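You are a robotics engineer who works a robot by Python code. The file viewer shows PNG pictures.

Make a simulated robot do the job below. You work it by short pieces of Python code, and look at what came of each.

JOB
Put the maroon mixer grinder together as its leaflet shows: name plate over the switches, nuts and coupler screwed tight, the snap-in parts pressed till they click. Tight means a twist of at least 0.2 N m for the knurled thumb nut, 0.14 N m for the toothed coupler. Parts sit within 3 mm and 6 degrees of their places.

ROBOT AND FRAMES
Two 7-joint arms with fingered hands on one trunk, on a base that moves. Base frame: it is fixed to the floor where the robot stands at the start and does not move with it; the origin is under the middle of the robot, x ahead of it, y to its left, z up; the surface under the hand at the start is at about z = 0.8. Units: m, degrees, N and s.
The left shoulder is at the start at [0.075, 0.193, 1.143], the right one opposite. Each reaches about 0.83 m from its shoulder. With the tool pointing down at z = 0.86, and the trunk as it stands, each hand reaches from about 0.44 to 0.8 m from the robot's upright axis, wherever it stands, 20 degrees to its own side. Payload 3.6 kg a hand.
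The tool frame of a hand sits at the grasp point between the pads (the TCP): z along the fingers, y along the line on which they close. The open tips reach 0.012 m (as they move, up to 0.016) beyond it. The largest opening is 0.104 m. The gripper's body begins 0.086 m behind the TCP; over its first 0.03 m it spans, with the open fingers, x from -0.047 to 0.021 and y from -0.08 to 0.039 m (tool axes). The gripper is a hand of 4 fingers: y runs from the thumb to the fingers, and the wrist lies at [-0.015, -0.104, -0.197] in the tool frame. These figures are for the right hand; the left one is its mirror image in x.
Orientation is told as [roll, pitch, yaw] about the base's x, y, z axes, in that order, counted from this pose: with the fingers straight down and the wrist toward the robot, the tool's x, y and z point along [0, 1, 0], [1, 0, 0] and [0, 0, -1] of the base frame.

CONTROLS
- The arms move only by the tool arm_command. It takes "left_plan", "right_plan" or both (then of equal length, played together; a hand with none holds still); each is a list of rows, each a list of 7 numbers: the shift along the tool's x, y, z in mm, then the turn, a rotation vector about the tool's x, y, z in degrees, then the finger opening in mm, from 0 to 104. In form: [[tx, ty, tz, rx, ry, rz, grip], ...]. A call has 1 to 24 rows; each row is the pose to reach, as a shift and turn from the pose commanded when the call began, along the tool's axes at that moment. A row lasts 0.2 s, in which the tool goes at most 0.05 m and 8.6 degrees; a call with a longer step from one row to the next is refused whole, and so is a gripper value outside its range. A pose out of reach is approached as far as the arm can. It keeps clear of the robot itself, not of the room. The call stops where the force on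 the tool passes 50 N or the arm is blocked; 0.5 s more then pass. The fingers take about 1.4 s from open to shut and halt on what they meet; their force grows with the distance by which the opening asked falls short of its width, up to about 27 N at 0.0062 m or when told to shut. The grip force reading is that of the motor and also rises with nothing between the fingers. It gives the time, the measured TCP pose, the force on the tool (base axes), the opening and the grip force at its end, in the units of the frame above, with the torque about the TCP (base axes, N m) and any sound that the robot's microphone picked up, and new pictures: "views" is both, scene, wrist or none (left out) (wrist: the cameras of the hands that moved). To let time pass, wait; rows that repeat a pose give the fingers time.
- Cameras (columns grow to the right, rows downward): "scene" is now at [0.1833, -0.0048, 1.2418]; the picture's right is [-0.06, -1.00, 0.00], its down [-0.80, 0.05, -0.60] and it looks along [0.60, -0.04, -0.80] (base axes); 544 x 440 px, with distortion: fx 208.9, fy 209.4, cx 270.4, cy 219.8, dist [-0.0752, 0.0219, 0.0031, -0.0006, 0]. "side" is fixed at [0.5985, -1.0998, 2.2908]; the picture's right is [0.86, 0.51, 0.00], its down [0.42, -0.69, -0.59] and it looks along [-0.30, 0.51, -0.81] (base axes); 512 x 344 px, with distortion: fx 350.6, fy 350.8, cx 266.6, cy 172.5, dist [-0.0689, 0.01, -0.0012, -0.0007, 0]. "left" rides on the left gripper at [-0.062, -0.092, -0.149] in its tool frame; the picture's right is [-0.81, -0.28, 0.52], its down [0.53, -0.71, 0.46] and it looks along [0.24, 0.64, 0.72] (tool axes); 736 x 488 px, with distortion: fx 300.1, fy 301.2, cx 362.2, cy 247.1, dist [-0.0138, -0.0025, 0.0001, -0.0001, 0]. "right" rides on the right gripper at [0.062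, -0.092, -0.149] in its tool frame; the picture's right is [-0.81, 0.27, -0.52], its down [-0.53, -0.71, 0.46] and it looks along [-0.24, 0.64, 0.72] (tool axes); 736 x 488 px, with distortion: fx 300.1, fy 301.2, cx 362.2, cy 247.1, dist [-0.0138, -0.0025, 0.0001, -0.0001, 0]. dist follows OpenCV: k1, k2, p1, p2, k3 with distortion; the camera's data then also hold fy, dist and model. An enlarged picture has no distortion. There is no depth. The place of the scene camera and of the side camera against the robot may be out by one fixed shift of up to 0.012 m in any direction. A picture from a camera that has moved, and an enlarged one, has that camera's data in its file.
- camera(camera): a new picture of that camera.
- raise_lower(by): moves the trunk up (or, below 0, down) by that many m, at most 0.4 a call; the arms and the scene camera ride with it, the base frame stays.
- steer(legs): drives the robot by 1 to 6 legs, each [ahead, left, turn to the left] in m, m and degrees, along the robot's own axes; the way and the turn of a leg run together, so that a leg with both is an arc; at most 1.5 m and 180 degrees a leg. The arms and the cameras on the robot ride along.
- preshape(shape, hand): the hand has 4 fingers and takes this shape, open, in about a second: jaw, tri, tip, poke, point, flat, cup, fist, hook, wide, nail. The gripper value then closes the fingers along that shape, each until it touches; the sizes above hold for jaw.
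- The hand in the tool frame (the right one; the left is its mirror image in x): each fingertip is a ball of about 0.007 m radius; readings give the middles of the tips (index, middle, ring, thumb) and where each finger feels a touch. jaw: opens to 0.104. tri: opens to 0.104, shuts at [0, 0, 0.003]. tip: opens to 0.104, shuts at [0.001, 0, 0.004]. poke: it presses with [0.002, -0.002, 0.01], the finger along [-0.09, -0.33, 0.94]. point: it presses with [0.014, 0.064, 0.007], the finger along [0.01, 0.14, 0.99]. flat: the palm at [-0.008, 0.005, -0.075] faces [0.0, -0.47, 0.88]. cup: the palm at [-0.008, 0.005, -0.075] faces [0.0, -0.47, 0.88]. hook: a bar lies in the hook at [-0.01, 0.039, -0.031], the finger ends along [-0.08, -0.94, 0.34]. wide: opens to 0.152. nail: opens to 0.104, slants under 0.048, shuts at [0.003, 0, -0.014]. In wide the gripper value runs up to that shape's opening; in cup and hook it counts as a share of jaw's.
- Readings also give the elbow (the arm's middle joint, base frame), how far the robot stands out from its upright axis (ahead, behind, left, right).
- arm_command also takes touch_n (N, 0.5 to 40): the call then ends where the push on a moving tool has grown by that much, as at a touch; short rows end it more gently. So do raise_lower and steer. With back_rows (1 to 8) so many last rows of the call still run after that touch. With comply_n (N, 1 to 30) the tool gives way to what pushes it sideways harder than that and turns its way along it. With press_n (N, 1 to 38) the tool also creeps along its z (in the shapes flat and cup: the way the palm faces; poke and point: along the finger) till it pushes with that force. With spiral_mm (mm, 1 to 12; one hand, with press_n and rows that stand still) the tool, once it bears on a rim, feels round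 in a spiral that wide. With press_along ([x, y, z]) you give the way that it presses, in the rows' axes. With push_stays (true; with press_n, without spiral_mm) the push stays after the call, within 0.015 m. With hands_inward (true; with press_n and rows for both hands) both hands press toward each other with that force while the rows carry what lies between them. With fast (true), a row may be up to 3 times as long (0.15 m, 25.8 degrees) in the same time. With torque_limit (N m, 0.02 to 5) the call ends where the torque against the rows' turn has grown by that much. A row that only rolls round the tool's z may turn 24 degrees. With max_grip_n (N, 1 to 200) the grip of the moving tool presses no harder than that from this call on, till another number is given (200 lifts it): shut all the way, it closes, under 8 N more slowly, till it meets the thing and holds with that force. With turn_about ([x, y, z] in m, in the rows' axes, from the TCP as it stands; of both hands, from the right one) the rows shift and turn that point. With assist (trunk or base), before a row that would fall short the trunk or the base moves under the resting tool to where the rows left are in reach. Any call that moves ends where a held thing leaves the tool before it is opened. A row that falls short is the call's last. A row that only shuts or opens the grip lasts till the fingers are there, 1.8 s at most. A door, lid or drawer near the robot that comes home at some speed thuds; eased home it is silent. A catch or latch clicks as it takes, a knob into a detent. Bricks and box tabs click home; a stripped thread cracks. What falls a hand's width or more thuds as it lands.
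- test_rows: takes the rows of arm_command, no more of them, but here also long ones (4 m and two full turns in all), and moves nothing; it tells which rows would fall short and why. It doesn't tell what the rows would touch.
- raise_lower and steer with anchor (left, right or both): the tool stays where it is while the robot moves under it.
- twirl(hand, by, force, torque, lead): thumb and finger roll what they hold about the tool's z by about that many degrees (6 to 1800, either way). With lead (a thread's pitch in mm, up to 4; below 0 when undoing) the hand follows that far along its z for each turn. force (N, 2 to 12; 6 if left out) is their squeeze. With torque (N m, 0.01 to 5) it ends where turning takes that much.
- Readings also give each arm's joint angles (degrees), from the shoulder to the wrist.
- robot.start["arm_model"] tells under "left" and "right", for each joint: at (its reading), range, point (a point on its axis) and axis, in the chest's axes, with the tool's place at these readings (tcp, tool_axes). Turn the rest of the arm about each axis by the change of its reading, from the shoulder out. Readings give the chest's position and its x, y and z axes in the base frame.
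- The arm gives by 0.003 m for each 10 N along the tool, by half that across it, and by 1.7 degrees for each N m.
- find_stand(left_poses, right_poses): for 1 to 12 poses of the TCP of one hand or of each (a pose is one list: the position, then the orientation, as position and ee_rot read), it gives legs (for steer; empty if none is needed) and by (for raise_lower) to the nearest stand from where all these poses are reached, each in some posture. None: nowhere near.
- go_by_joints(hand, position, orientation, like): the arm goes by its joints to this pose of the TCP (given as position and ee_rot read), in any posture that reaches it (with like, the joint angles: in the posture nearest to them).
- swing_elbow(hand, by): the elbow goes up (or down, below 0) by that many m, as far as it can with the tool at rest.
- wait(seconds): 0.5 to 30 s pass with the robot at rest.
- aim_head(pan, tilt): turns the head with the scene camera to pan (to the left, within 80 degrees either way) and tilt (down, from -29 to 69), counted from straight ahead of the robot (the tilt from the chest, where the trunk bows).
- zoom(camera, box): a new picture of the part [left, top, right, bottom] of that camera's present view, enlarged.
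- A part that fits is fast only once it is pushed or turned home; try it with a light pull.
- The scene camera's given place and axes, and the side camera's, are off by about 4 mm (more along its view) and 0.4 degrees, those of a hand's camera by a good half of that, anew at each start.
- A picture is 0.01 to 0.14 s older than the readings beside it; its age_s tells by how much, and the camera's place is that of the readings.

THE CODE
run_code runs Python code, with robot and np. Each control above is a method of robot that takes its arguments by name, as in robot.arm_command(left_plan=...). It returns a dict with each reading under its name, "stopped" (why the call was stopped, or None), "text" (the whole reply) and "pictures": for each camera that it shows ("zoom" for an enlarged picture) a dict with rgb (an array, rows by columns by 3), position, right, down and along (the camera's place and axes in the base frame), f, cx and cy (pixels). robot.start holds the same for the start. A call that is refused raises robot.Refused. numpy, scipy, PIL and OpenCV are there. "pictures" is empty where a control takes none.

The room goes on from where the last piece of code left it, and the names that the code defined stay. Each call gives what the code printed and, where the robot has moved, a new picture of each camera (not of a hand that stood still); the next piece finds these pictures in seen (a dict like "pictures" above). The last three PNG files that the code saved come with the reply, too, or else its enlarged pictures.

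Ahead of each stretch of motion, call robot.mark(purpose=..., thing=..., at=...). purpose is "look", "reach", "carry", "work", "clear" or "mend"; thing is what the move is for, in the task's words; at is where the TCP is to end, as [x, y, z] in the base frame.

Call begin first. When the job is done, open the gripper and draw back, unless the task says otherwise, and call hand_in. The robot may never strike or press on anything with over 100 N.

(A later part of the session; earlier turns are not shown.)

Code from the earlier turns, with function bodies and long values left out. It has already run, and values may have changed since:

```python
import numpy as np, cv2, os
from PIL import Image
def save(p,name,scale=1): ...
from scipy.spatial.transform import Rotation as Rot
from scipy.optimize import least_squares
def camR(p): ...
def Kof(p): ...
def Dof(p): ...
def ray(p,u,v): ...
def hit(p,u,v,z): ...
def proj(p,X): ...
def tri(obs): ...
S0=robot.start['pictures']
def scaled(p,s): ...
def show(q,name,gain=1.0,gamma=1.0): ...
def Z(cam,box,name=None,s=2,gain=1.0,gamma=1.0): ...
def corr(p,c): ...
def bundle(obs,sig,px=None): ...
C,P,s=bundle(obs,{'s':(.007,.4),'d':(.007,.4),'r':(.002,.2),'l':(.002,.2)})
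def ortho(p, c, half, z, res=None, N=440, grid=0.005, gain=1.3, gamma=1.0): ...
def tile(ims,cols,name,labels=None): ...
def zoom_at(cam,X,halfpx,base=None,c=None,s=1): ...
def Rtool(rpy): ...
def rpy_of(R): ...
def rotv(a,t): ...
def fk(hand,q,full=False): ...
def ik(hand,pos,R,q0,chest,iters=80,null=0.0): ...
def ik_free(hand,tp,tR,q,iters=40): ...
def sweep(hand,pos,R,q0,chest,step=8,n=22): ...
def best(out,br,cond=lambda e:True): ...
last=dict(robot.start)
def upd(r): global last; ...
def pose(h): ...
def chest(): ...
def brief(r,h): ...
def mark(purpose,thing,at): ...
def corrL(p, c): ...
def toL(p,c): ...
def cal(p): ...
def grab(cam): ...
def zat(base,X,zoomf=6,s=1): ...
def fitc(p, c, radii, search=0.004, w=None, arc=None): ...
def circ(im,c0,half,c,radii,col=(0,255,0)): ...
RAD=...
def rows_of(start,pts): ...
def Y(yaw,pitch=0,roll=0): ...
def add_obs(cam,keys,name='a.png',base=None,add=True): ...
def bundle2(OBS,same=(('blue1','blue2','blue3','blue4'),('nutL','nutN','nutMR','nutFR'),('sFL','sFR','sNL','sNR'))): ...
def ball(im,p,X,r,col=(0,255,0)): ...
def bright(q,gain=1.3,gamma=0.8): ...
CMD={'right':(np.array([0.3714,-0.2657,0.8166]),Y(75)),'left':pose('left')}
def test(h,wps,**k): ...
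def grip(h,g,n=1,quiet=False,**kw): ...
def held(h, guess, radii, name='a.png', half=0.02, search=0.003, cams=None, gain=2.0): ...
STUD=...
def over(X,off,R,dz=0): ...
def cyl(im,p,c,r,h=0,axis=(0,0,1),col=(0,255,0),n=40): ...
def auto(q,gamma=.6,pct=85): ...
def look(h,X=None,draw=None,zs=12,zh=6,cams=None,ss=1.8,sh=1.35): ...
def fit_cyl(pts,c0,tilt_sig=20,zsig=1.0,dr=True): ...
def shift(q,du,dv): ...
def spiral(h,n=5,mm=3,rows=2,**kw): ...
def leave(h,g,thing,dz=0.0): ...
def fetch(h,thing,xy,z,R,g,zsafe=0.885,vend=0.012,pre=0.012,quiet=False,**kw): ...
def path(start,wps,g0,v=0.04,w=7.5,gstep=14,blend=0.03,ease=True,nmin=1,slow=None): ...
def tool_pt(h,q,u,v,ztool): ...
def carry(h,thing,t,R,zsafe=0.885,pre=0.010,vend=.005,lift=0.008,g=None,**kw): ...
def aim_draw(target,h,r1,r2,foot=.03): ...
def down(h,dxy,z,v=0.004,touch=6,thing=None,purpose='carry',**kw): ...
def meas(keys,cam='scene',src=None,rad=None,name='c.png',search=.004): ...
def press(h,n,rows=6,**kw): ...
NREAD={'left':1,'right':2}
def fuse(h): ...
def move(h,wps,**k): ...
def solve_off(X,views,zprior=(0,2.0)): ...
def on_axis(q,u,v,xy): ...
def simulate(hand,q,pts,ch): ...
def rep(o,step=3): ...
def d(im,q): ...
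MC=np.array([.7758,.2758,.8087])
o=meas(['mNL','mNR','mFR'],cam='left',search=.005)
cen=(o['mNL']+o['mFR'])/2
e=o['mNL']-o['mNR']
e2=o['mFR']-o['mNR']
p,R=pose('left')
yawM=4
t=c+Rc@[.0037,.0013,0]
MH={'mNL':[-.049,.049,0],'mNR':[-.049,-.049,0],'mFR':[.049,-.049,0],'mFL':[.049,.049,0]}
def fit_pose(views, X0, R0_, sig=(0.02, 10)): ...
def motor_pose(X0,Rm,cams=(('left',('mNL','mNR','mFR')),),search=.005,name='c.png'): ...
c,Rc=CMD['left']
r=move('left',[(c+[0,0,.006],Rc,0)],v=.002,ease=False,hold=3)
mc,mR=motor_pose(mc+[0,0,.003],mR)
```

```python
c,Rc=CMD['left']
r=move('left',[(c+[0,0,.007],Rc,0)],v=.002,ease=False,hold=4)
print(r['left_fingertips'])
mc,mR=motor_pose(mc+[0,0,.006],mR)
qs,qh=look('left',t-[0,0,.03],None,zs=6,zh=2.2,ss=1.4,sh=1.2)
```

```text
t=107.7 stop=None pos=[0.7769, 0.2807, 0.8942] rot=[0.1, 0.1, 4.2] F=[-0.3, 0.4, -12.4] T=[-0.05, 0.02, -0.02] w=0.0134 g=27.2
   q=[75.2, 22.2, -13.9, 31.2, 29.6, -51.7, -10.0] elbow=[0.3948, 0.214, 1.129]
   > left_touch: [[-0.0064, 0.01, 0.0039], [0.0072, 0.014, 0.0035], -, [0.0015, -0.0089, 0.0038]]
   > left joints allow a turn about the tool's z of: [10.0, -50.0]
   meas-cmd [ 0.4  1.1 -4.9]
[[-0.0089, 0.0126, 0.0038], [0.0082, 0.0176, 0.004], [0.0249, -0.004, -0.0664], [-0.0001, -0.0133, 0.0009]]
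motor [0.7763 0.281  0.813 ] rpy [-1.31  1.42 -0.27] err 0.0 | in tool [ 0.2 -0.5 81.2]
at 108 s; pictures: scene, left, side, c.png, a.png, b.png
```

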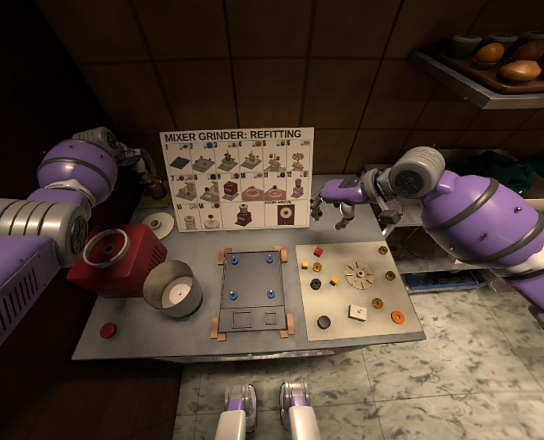

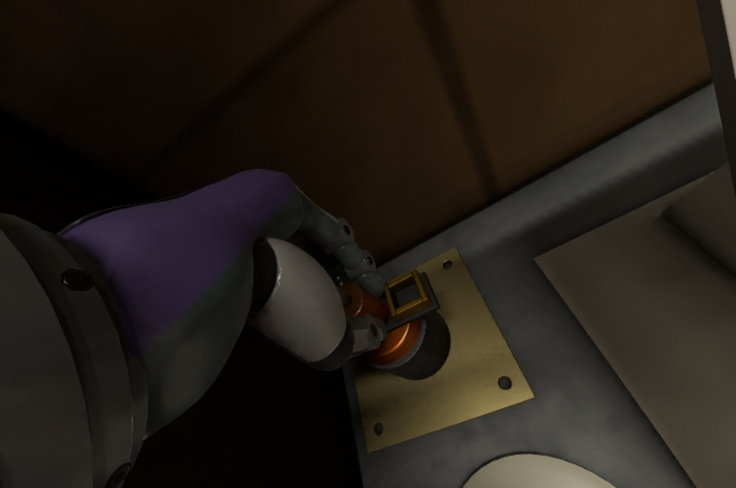

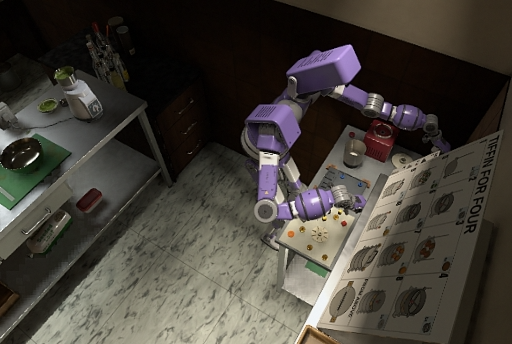

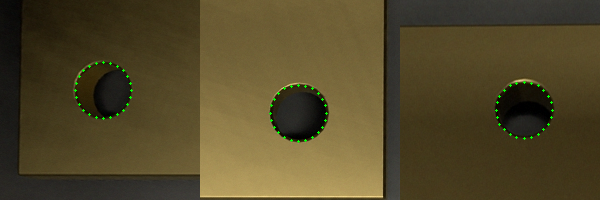

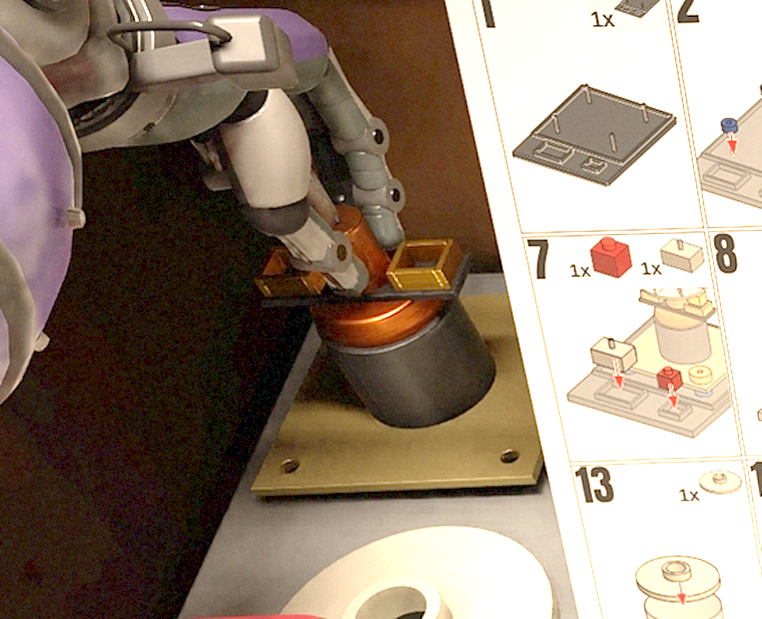

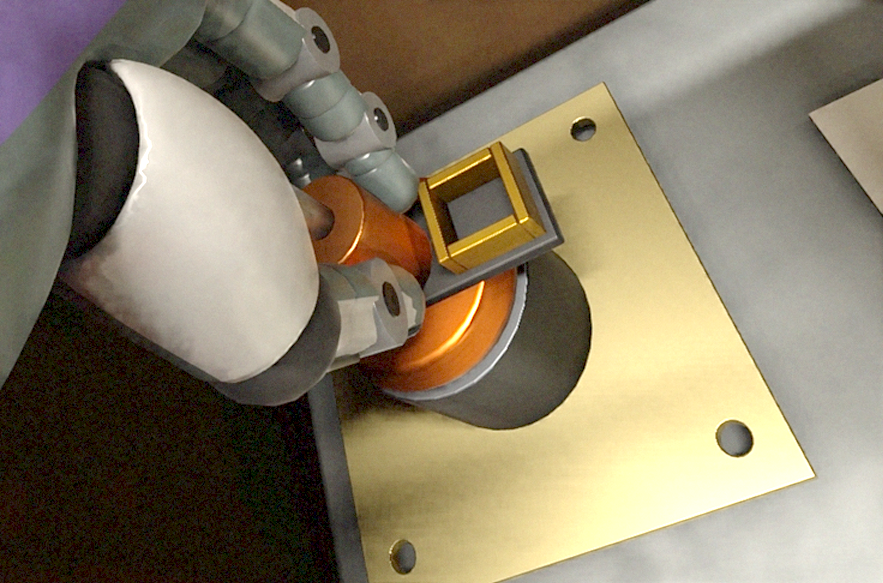

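```python
c,Rc=CMD['left']
ch=chest(); d=np.array([-.14,-.03,0])
o=simulate('left',last['left_joint angles'],path(CMD['left'],[([c[0]-.005,c[1],1.085],Rc,0)],0),ch); rep(o,3)
s=(np.array([c[0]-.005,c[1],1.085])+d,Rc)
o=simulate('left',o[-1][0],path(s,[([.56,.15,1.075],Rc,0),([.444,-.064,1.02],Rc,0),([.444,-.064,.92],Rc,0)],0),(ch[0]+d,ch[1])); rep(o,2)
mark('carry','motor',[c[0]-.005,c[1],1.085])
r=move('left',[(c+[0,0,.02],Rc,0),([c[0]-.005,c[1],1.06],Rc,0),([c[0]-.005,c[1],1.085],Rc,0)],v=.018,slow=[.45,1,.55])
mc,mR=motor_pose(pose('left')[0]+pose('left')[1]@[0,-.0005,.0812],mR)
```

```text
[ 74.  24. -14.  38.  29. -57.  -8.] err 0 marg 36 elbow [0.389 0.223 1.123] wrist [0.671 0.287 1.114]
[ 78.  27. -14.  51.  29. -72.  -3.] err 0 marg 43 elbow [0.391 0.238 1.144] wrist [0.668 0.287 1.213]
[ 84.  28. -14.  53.  29. -80.  -3.] err 0 marg 35 elbow [0.402 0.242 1.174] wrist [0.666 0.287 1.282]
[ 84.  28. -14.  53.  29. -80.  -3.] err 0 marg 35 elbow [0.402 0.242 1.174] wrist [0.666 0.287 1.282]
[ 80.  28. -14.  61.  29. -83.   1.] err 0 marg 32 elbow [0.254 0.214 1.157] wrist [0.514 0.24  1.281]
[ 70.  27. -14.  83.  27. -93.  12.] err 0 marg 22 elbow [0.233 0.211 1.112] wrist [0.471 0.18  1.275]
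[ 64.  24. -17.  97.  24. -99.  21.] err 0 marg 16 elbow [0.22  0.195 1.081] wrist [0.433 0.117 1.262]
[  60.   20.  -21.  107.   19. -104.   29.] err 0 marg 11 elbow [0.212 0.17  1.057] wrist [0.398 0.053 1.245]
[  57.   15.  -28.  113.   12. -108.   36.] err 0 marg 7 elbow [0.205 0.138 1.038] wrist [ 0.364 -0.011  1.229]
[  52.   11.  -35.  114.    6. -107.   41.] err 0 marg 8 elbow [0.188 0.117 1.019] wrist [ 0.339 -0.056  1.195]
[ 46.  13. -38. 110.   3. -97.  43.] err 0 marg 18 elbow [0.157 0.127 0.999] wrist [ 0.339 -0.057  1.13 ]
[ 44.  13. -38. 109.   2. -94.  43.] err 0 marg 21 elbow [0.152 0.128 0.996] wrist [ 0.339 -0.057  1.117]
t=111.8 stop=None pos=[0.7712, 0.2813, 1.0837] rot=[0.2, 0.2, 4.2] F=[0.6, 0.3, -11.6] T=[-0.01, 0.0, 0.04] w=0.0133 g=27.0
   q=[84.2, 27.3, -13.8, 52.7, 28.2, -80.2, -2.7] elbow=[0.3987, 0.2414, 1.176]
   > left_touch: [[-0.0072, 0.0107, 0.0039], [0.0062, 0.0142, 0.0034], -, [-0.0005, -0.009, 0.0027]]
   > left joints allow a turn about the tool's z of: [30.0, -70.0]
   meas-cmd [-0.3  1.7 -1.3]
motor [0.771  0.2801 1.0033] rpy [-1.31  0.8   0.56] err 0.0 | in tool [-1.5  0.  80.4]
at 112 s; pictures: scene, left, side, c.png
```

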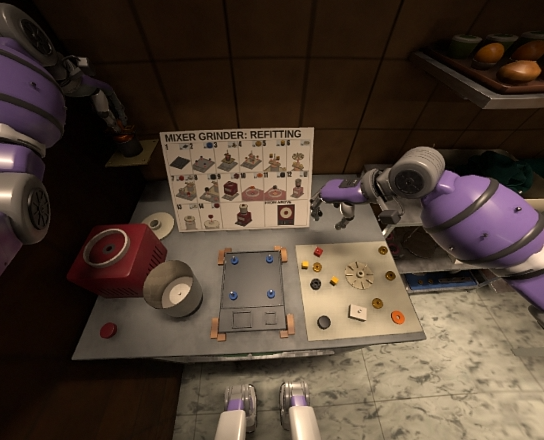

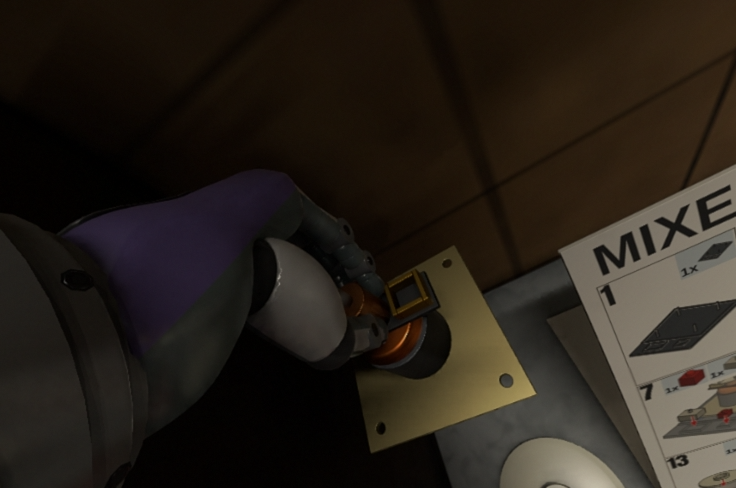

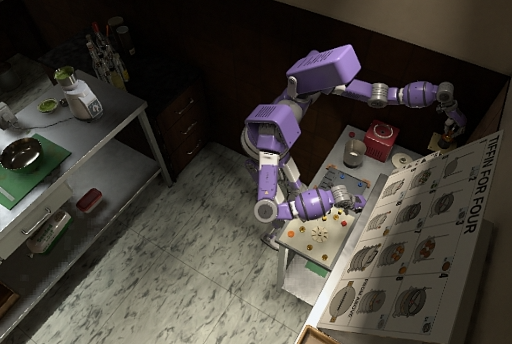

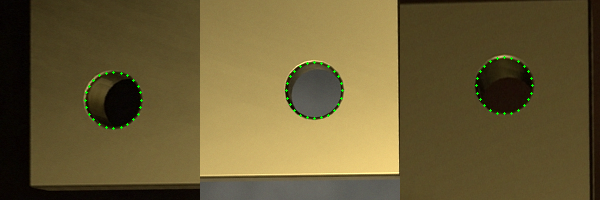

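```python
mark('carry','motor',[.631,.262,1.085])
r=upd(robot.steer(legs=[[-0.14,-0.018,0]])); brief(r,'left'); print(r['robot x, y, heading'],r['right_position'])
for h in CMD: CMD[h]=pose(h); NREAD[h]=1
mc,mR=motor_pose(pose('left')[0]+pose('left')[1]@[-.001,0,.0812],mR,name=None)
ref=meas(['nutL','coup','wash','fan'],name=None)
o=meas(list(STUD),src=STUD,rad=[.0022],name='a.png')
o2=meas(list(STUD),cam='right',src=STUD,rad=[.0022],name='b.png',search=.003)
```

```text
t=114.0 stop=stopped in leg 1: the held thing left the tool; the commanded pose is now the measured one pos=[0.6939, 0.2712, 1.088] rot=[0.2, -0.2, 4.2] F=[0.3, 0.3, 0.1] T=[0.01, 0.03, 0.01] w=0.0 g=27.4
   q=[84.5, 27.3, -13.8, 52.9, 28.2, -80.3, -2.6] elbow=[0.3207, 0.2302, 1.1768]
   > heard: thud
   > stopped in leg 1: the held thing left the tool; the commanded pose is now the measured one
[0.0112, -0.1009, -0.0] [0.4488, -0.2698, 0.9483]
motor [0.6924 0.2736 1.0104] rpy [  2.09 -18.45  -2.95] err 1.86 | in tool [ 2.2 -1.6 77.6]
  nutL [ 0.4639 -0.2466  0.822 ] [-0.4 -0.3  0. ]
  coup [ 0.4171 -0.2344  0.8213] [-0.2 -0.1  0. ]
  wash [ 0.321  -0.43    0.8123] [-0.1 -0.1  0. ]
  fan [ 0.437  -0.363   0.8225] [-0.3 -0.1  0. ]
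  sFL [ 0.493  -0.0158  0.8467] [-0.  -0.2  0. ]
  sFR [ 0.493  -0.1139  0.8467] [-0.3 -0.4  0. ]
  sNL [ 0.3948 -0.016   0.8467] [ 0.2 -0.5  0. ]
  sNR [ 0.3949 -0.1138  0.8467] [ 0.1 -0.3  0. ]
  sFL [ 0.4922 -0.0174  0.8467] [-0.8 -1.8  0. ]
  sFR [ 0.4907 -0.116   0.8467] [-2.6 -2.5  0. ]
  sNL [ 0.3944 -0.0177  0.8467] [-0.2 -2.2  0. ]
  sNR [ 0.3943 -0.1127  0.8467] [-0.5  0.8  0. ]
at 114 s; pictures: scene, right, left, side, a.png, b.png
```

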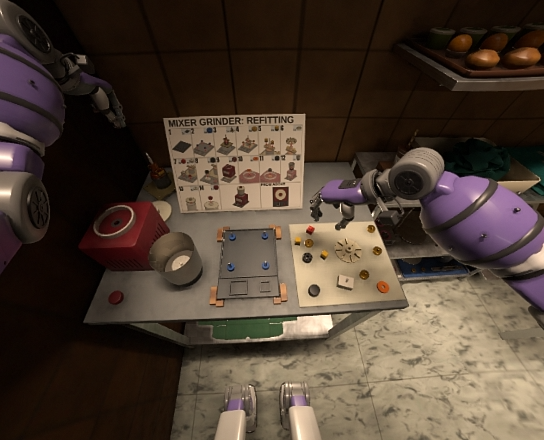

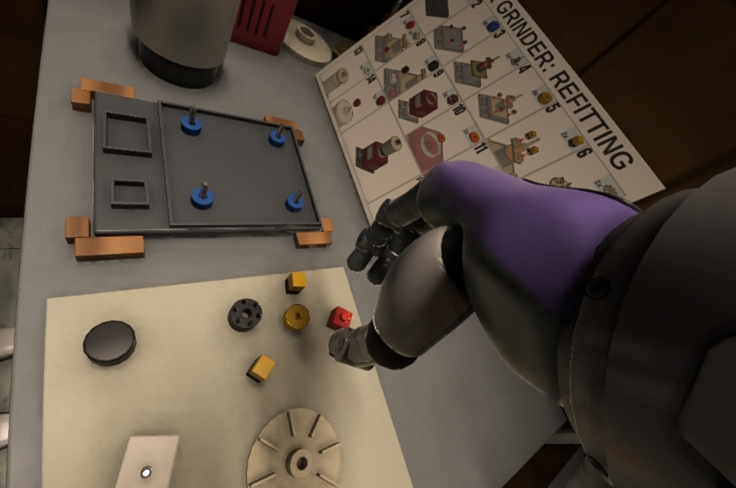

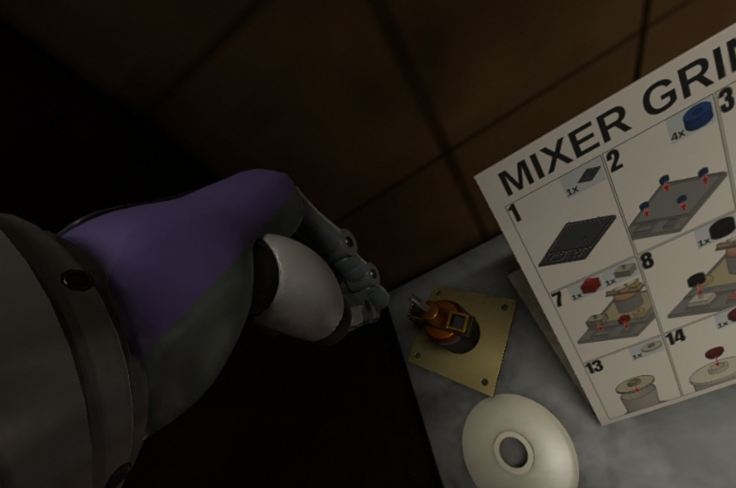

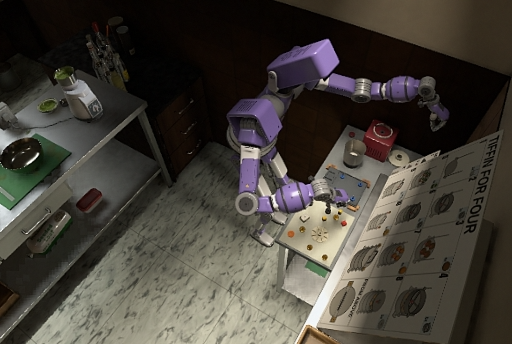

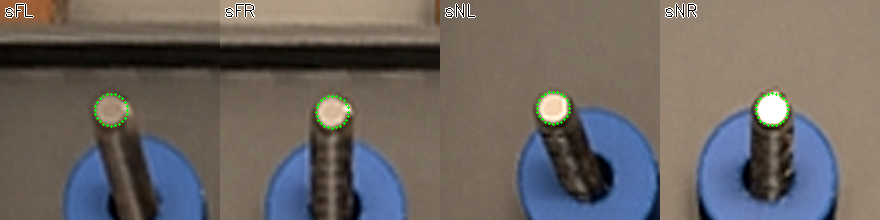

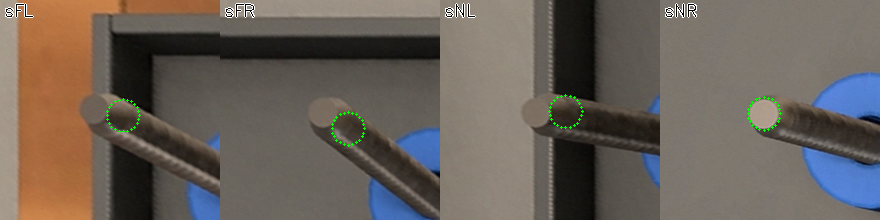

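```python
bl=grab('left'); bs=grab('scene')
qh=cal(scaled(zat(bl,[.73,.27,.85],2.4),1.45)); show(qh,'a.png',2.2,.7)
qs=cal(scaled(zat(bs,[.74,.27,.87],7),1.8)); show(qs,'b.png',2.2,.7)
o=meas(['lid'],cam='left',search=.008)
```

```text
lid [0.6403 0.2569 0.8277] [7.  4.8 0. ]
at 114 s; pictures: a.png, b.png, c.png
```

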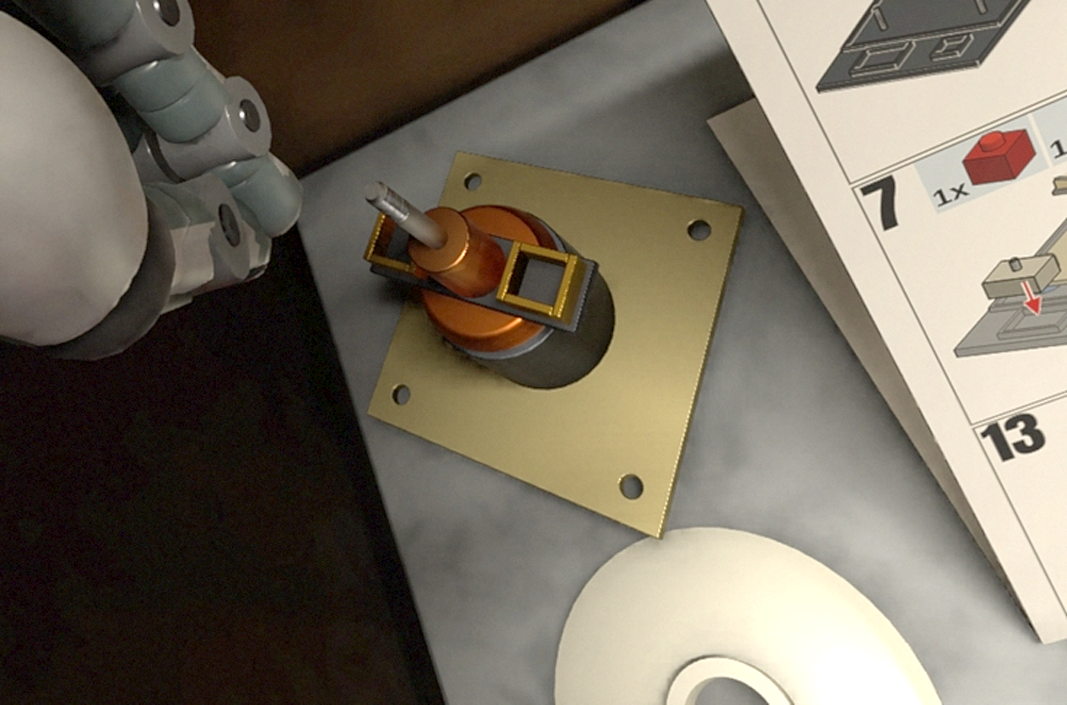

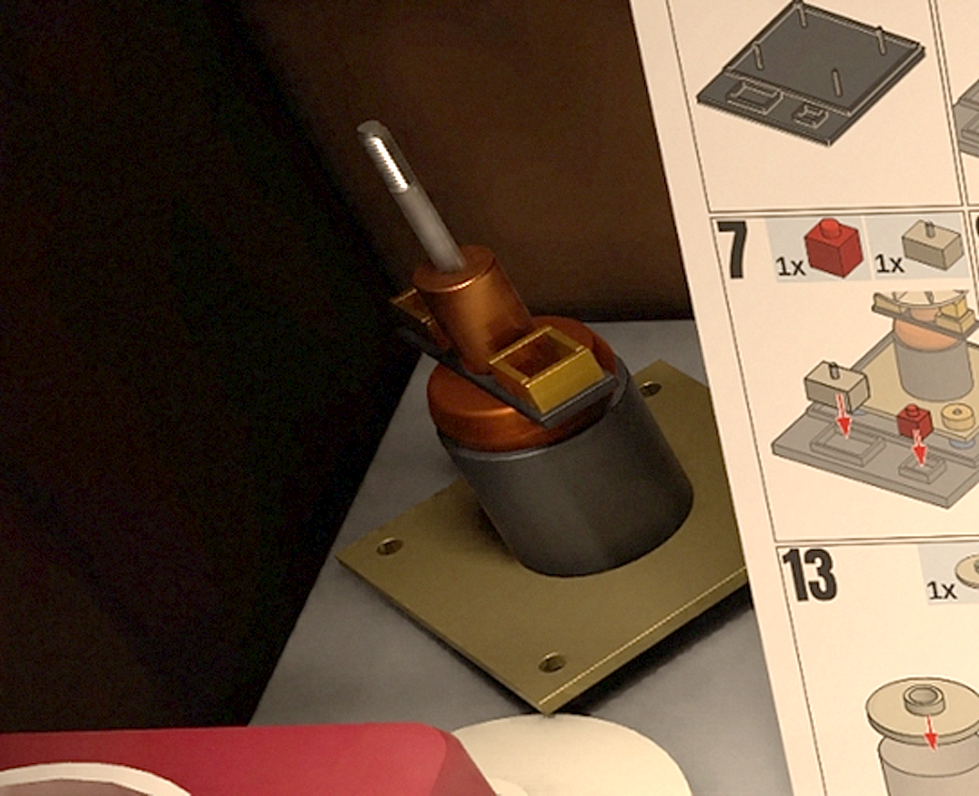

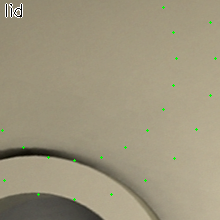

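```python
top=[0,0,.1412]
views=[(qh,402,394,MH['mNL']),(qh,631,486,MH['mNR']),(qh,699,229,MH['mFR']),(qh,473,181,MH['mFL']),(qh,375,191,top),
       (qs,389,546,MH['mNL']),(qs,553,662,MH['mNR']),(qs,650,388,MH['mFL']),(qs,370,128,top)]
mc,mR,e=fit_pose(views,np.array([.75,.27,.812]),Rot.from_euler('z',-45,degrees=True).as_matrix(),sig=(.1,50))
print(mc,Rot.from_matrix(mR).as_euler('xyz',degrees=True),e)
for sx,sy in((-1,-1),(-1,1),(1,1),(1,-1)): print(mc+mR@[sx*.062,sy*.062,-.004])
P['lid']=hit(cal(bl),514,450,.8277); o=meas(['lid'],cam='left',search=.004); P['lid']=o['lid']
# the bar and dome, in the motor's frame
def onplane(q,u,v,h):
    d=mR.T@ray(q,u,v); o=mR.T@(q['position']-mc); return np.round((o+d*(h-o[2])/d[2])*1000,1)
for n,a,b in[('bar corner R near',(575,331),(546,419)),('bar corner R far',(597,264),(617,376)),('sock corner',(558,315),(525,381)),('sock corner2',(496,298),(488,361))]:
    X,res=tri([(qh,*a),(qs,*b)]); print(n,np.round(mR.T@(X-mc)*1000,1),res)
im=bright(qs,2.2,.7); ax=mR[:,2]
for h,r_ in((0,.0275),(.047,.0275),(.047,.025),(.057,.025),(.0956,.011)): cyl(im,qs,mc+ax*h,r_,0,ax)
Image.fromarray(im).save('a.png')
```

```text
[0.7505 0.2654 0.8135] [ -5.2421  -0.056  -41.0726] 0.81
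[0.663  0.2593 0.8151]
[0.7441 0.3524 0.8038]
[0.8376 0.2709 0.8039]
[0.7564 0.1778 0.8153]
  lid [0.608  0.2623 0.8277] [-1.4  1.7  0. ]
bar corner R near [-11.5 -40.9  64.7] [0.6 0.6]
bar corner R far [ 12.2 -41.9  65.4] [0.9 0.9]
sock corner [-10.3 -39.2  77. ] [0.4 0.4]
sock corner2 [-10.3 -15.9  74.5] [0.6 0.6]
at 114 s; pictures: c.png, a.png
```

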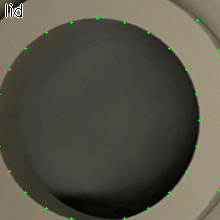

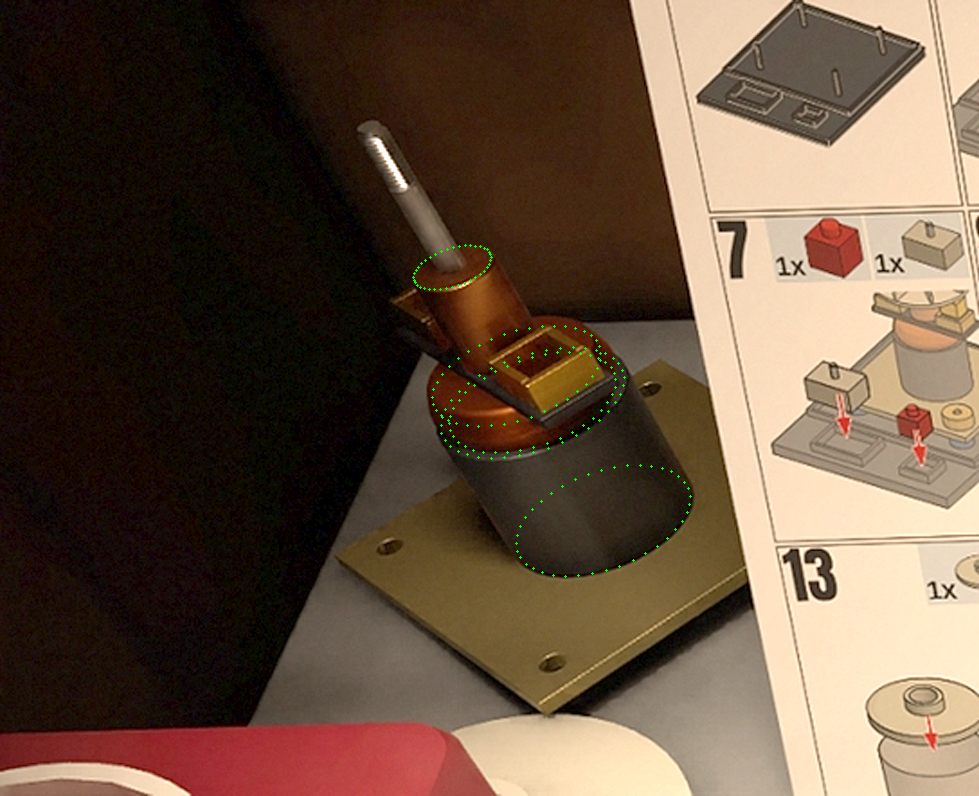

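```python
def Side(psi,th):
    a=np.radians(psi); t=np.radians(th); d=np.array([np.cos(a),np.sin(a),0]); y=np.array([-np.sin(a),np.cos(a),0]); z=np.sin(t)*d-np.cos(t)*np.array([0,0,1.])
    return np.column_stack([np.cross(y,z),y,z])
# thumb and index joints when fully open, from the first pictures
q0=dict(S0['right'],cam='right'); show(scaled(q0,1.5),'a.png',1.6,.7)
ch0=chest(); base0=np.array(last['robot x, y, heading'][:2]+[0])
ql=last['left_joint angles']
for stand in([.09,-.09],[.09,-.14],[.07,-.12]):
    ch=(ch0[0]+np.array(stand+[0])-base0,ch0[1])
    for th in(40,55):
        out=[]
        for nme,pos,psi in(('pick-25',[.752,.269,.852],-25),('pick0',[.755,.27,.85],-5),('high',[.74,.27,1.04],-5),('place',[.444,-.065,.875],0),('hover',[.444,-.065,1.0],0)):
            s=sweep('left',pos,Side(psi,th),ql,ch); b=best(s,-1)
            out.append(f"{nme}:{b[0]:.0f} {np.round(b[1]).astype(int).tolist()} e{np.round(b[2],2).tolist()}" if b else nme+':X')
        print(stand,th); print('    '+'\n    '.join(out))
```

```text
[0.09, -0.09] 40
    pick-25:58 [53, 36, -40, 65, 5, -44, 114] e[0.3, 0.27, 1.06]
    pick0:45 [53, 22, -26, 59, -16, -60, 123] e[0.32, 0.21, 1.03]
    high:32 [90, 50, -77, 88, 26, -82, 140] e[0.35, 0.33, 1.2]
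    place:11 [10, -9, -49, 107, -67, -104, 133] e[0.11, 0.04, 0.96]
    hover:7 [119, -9, -121, 121, 82, -108, -126] e[0.44, 0.03, 1.31]
[0.09, -0.09] 55
    pick-25:52 [42, 29, -20, 64, -10, -28, 117] e[0.27, 0.25, 1.02]
    pick0:37 [44, 16, -13, 62, -35, -45, 135] e[0.29, 0.19, 1.0]
    high:41 [47, 24, -11, 95, -16, -74, 112] e[0.3, 0.23, 1.02]
    place:17 [8, -4, -53, 103, -75, -98, 150] e[0.1, 0.06, 0.95]
    hover:11 [8, -12, -56, 121, -84, -103, 125] e[0.1, 0.02, 0.96]
[0.09, -0.14] 40
    pick-25:57 [52, 36, -30, 59, 9, -38, 101] e[0.3, 0.23, 1.06]
    pick0:48 [54, 25, -23, 55, -13, -54, 120] e[0.32, 0.18, 1.04]
    high:38 [83, 54, -67, 85, 24, -77, 133] e[0.33, 0.29, 1.18]
    place:15 [6, -4, -44, 115, -65, -100, 129] e[0.09, 0.01, 0.95]
    hover:6 [11, -14, -46, 130, -77, -109, 104] e[0.12, -0.04, 0.96]
[0.09, -0.14] 55
    pick-25:55 [44, 32, -19, 57, 0, -21, 109] e[0.28, 0.21, 1.03]
    pick0:41 [45, 19, -9, 57, -32, -39, 131] e[0.29, 0.15, 1.01]
    high:46 [47, 28, -6, 91, -11, -69, 109] e[0.29, 0.2, 1.03]
    place:22 [1, -1, -45, 111, -75, -89, 146] e[0.06, 0.03, 0.96]
    hover:14 [3, -8, -49, 130, -81, -97, 122] e[0.08, -0.01, 0.96]
[0.07, -0.12] 40
    pick-25:52 [54, 29, -24, 54, 5, -38, 97] e[0.3, 0.22, 1.05]
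    pick0:45 [61, 25, -36, 48, -9, -53, 127] e[0.33, 0.19, 1.06]
    high:38 [86, 49, -70, 80, 25, -77, 134] e[0.33, 0.29, 1.19]
    place:14 [11, -7, -44, 109, -64, -101, 130] e[0.09, 0.02, 0.95]
    hover:10 [122, -4, -125, 124, 78, -105, -129] e[0.42, 0.03, 1.32]
[0.07, -0.12] 55
    pick-25:51 [48, 29, -21, 53, -4, -21, 112] e[0.28, 0.22, 1.03]
    pick0:37 [50, 17, -11, 51, -36, -38, 135] e[0.3, 0.16, 1.02]
    high:46 [51, 25, -9, 87, -13, -69, 111] e[0.29, 0.2, 1.04]
    place:20 [7, -3, -48, 106, -73, -93, 147] e[0.07, 0.04, 0.95]
    hover:12 [8, -11, -49, 124, -80, -98, 122] e[0.08, -0.01, 0.96]
at 114 s; pictures: a.png
```

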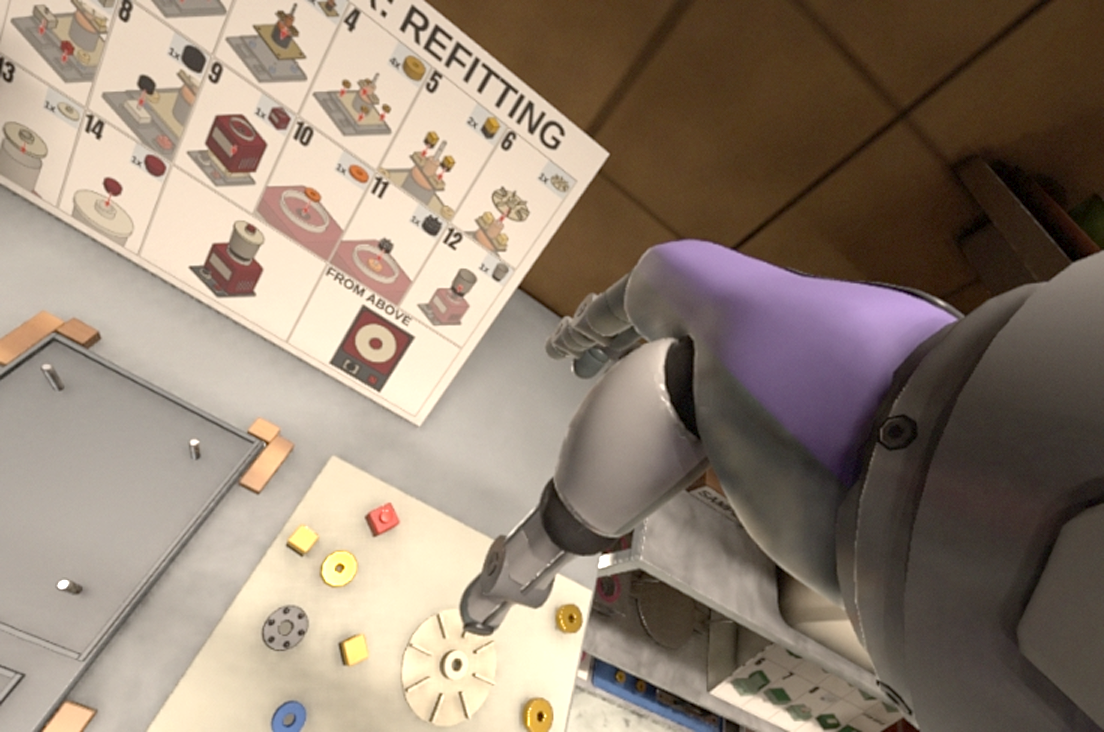

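```python
bs=grab('scene'); bd=grab('side')
qH=cal(scaled(zat(bs,[.46,.22,.88],3.6),2)); show(qH,'a.png',2.0,.7)
qD=cal(scaled(zat(bd,[.52,.22,.90],4.6),2)); show(qD,'b.png',2.0,.7)
qW=cal(scaled(zat(bd,[.60,.27,1.2],3.5),2)); 
p,R=pose('left'); ch=chest(); _,_,J,_=fk('left',last['left_joint angles'],True); J=ch[0]+J@ch[1].T
im=bright(qW,1.8,.7)
f=(J[5]-J[3])/np.linalg.norm(J[5]-J[3])
for X,r_ in((J[5],.045),(J[3],.06),(J[5]-.12*f,.06),(p+R@[.015,-.075,-.15],.04),(p+R@[-.062,-.092,-.149],.02)): ball(im,qW,X,r_)
Image.fromarray(im).save('c.png')
```

```text
at 114 s; pictures: a.png, b.png, c.png
```

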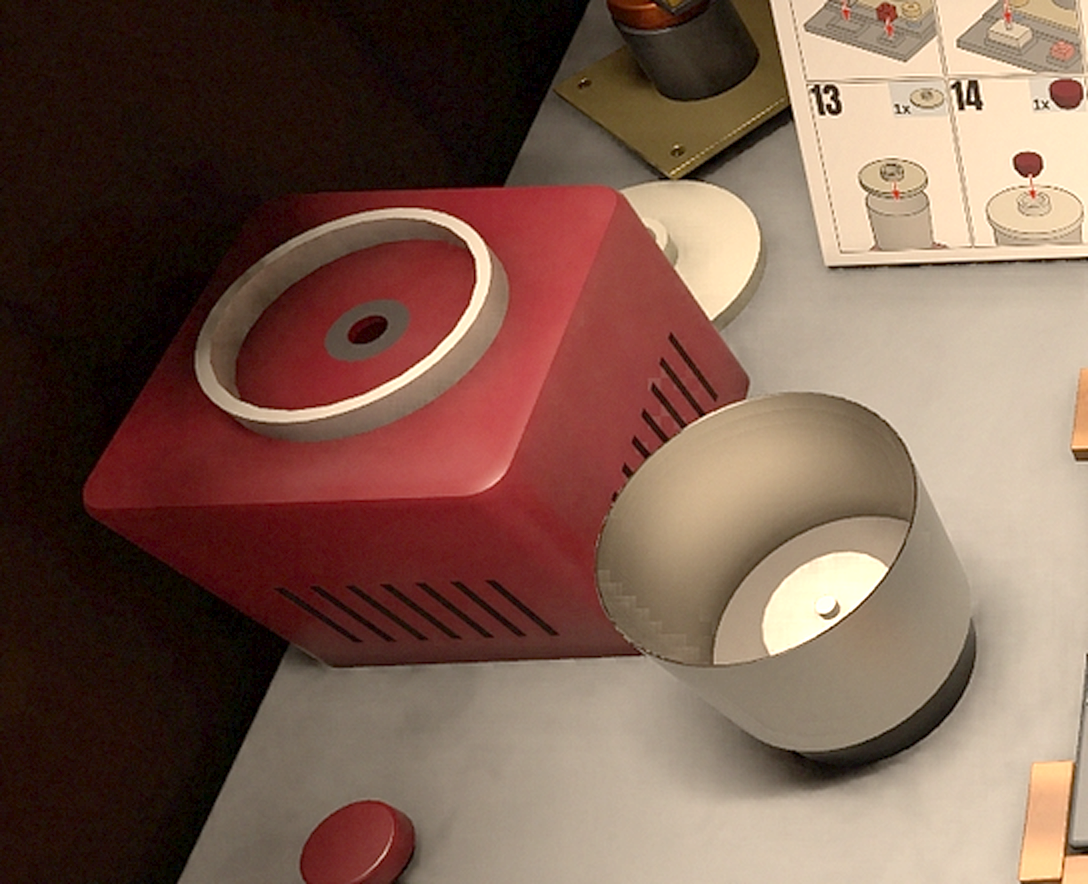

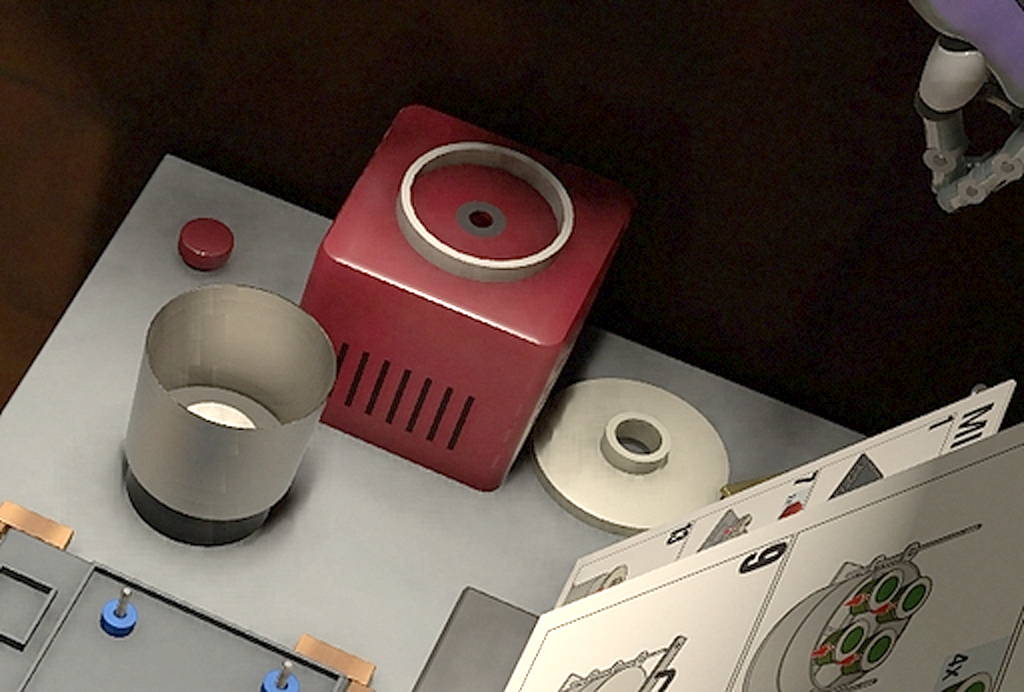

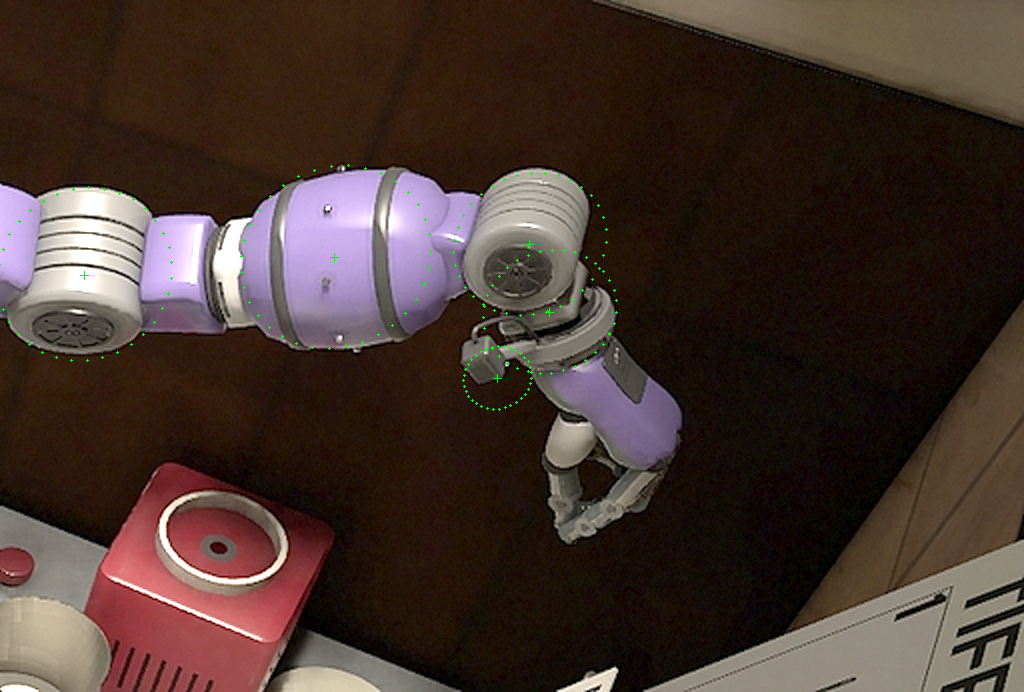

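```python
HC,res=tri([(qH,367,330),(qD,482,218)]); print('housing hole',HC,res)
def fit_ring(pts,x0):
    def f(x):
        r=[]
        for q,u,v in pts:
            X=hit(q,u,v,x[2]); r.append((np.hypot(*(X[:2]-x[:2]))-x[3])*1000)
        return r
    s=least_squares(f,x0,x_scale=.01); print(s.x,np.round(s.fun,1)); return s.x
ring=fit_ring([(qH,195,362),(qH,405,208),(qH,494,270),(qH,275,423),(qH,290,243),(qH,420,367),(qD,400,192),(qD,574,216),(qD,475,142),(qD,497,268)],[.478,.271,.952,.045])
jar=fit_ring([(qH,596,570),(qH,705,666),(qH,917,490),(qH,808,392),(qH,690,425),(qH,850,613),(qD,145,345),(qD,222,285),(qD,337,365),(qD,255,429)],[.42,.135,.915,.05])
print('jar centre pin',hit(qH,827,605,.83),hit(qH,827,605,.84))
for uv in[(270,498),(150,506),(430,494),(560,330),(400,188),(550,186),(180,320)]: print(uv,hit(qH,*uv,HC[2]))
for uv in[(350,666),(620,656),(750,385)]: print('foot',uv,hit(qH,*uv,.8045))
for uv in[(340,429),(470,488),(500,485)]: print('foot side',uv,hit(qD,*uv,.8045))
print('cap',tri([(qH,352,836),(qD,207,236)]))
```

```text
housing hole [0.4769 0.2705 0.9377] [0.5 0.5]
[0.4767 0.2695 0.9509 0.049 ] [-0.2 -0.1  1.3  0.7 -1.5 -2.5  0.6  0.6  0.8  0.4]
[0.3947 0.1096 0.927  0.0537] [-0.3  0.1  0.3 -0.1 -0.4  0.1  0.   0.1  0.9 -0.6]
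jar centre pin [0.4086 0.1218 0.83  ] [0.4037 0.1174 0.84  ]
(270, 498) [0.405  0.2737 0.9377]
(150, 506) [0.4038 0.3132 0.9377]
(430, 494) [0.404  0.2194 0.9377]
(560, 330) [0.4732 0.1977 0.9377]
(400, 188) [0.5488 0.2856 0.9377]
(550, 186) [0.5471 0.2254 0.9377]
(180, 320) [0.4846 0.3418 0.9377]
foot (350, 666) [0.4027 0.326  0.8045]
foot (620, 656) [0.4019 0.2149 0.8045]
foot (750, 385) [0.5382 0.194  0.8045]
foot side (340, 429) [0.4513 0.1958 0.8045]
foot side (470, 488) [0.5352 0.1932 0.8045]
foot side (500, 485) [0.5499 0.2047 0.8045]
cap (array([0.3241, 0.2791, 0.8279]), array([0.1, 0.1]))
at 114 s; pictures: none, as the robot has not moved
```

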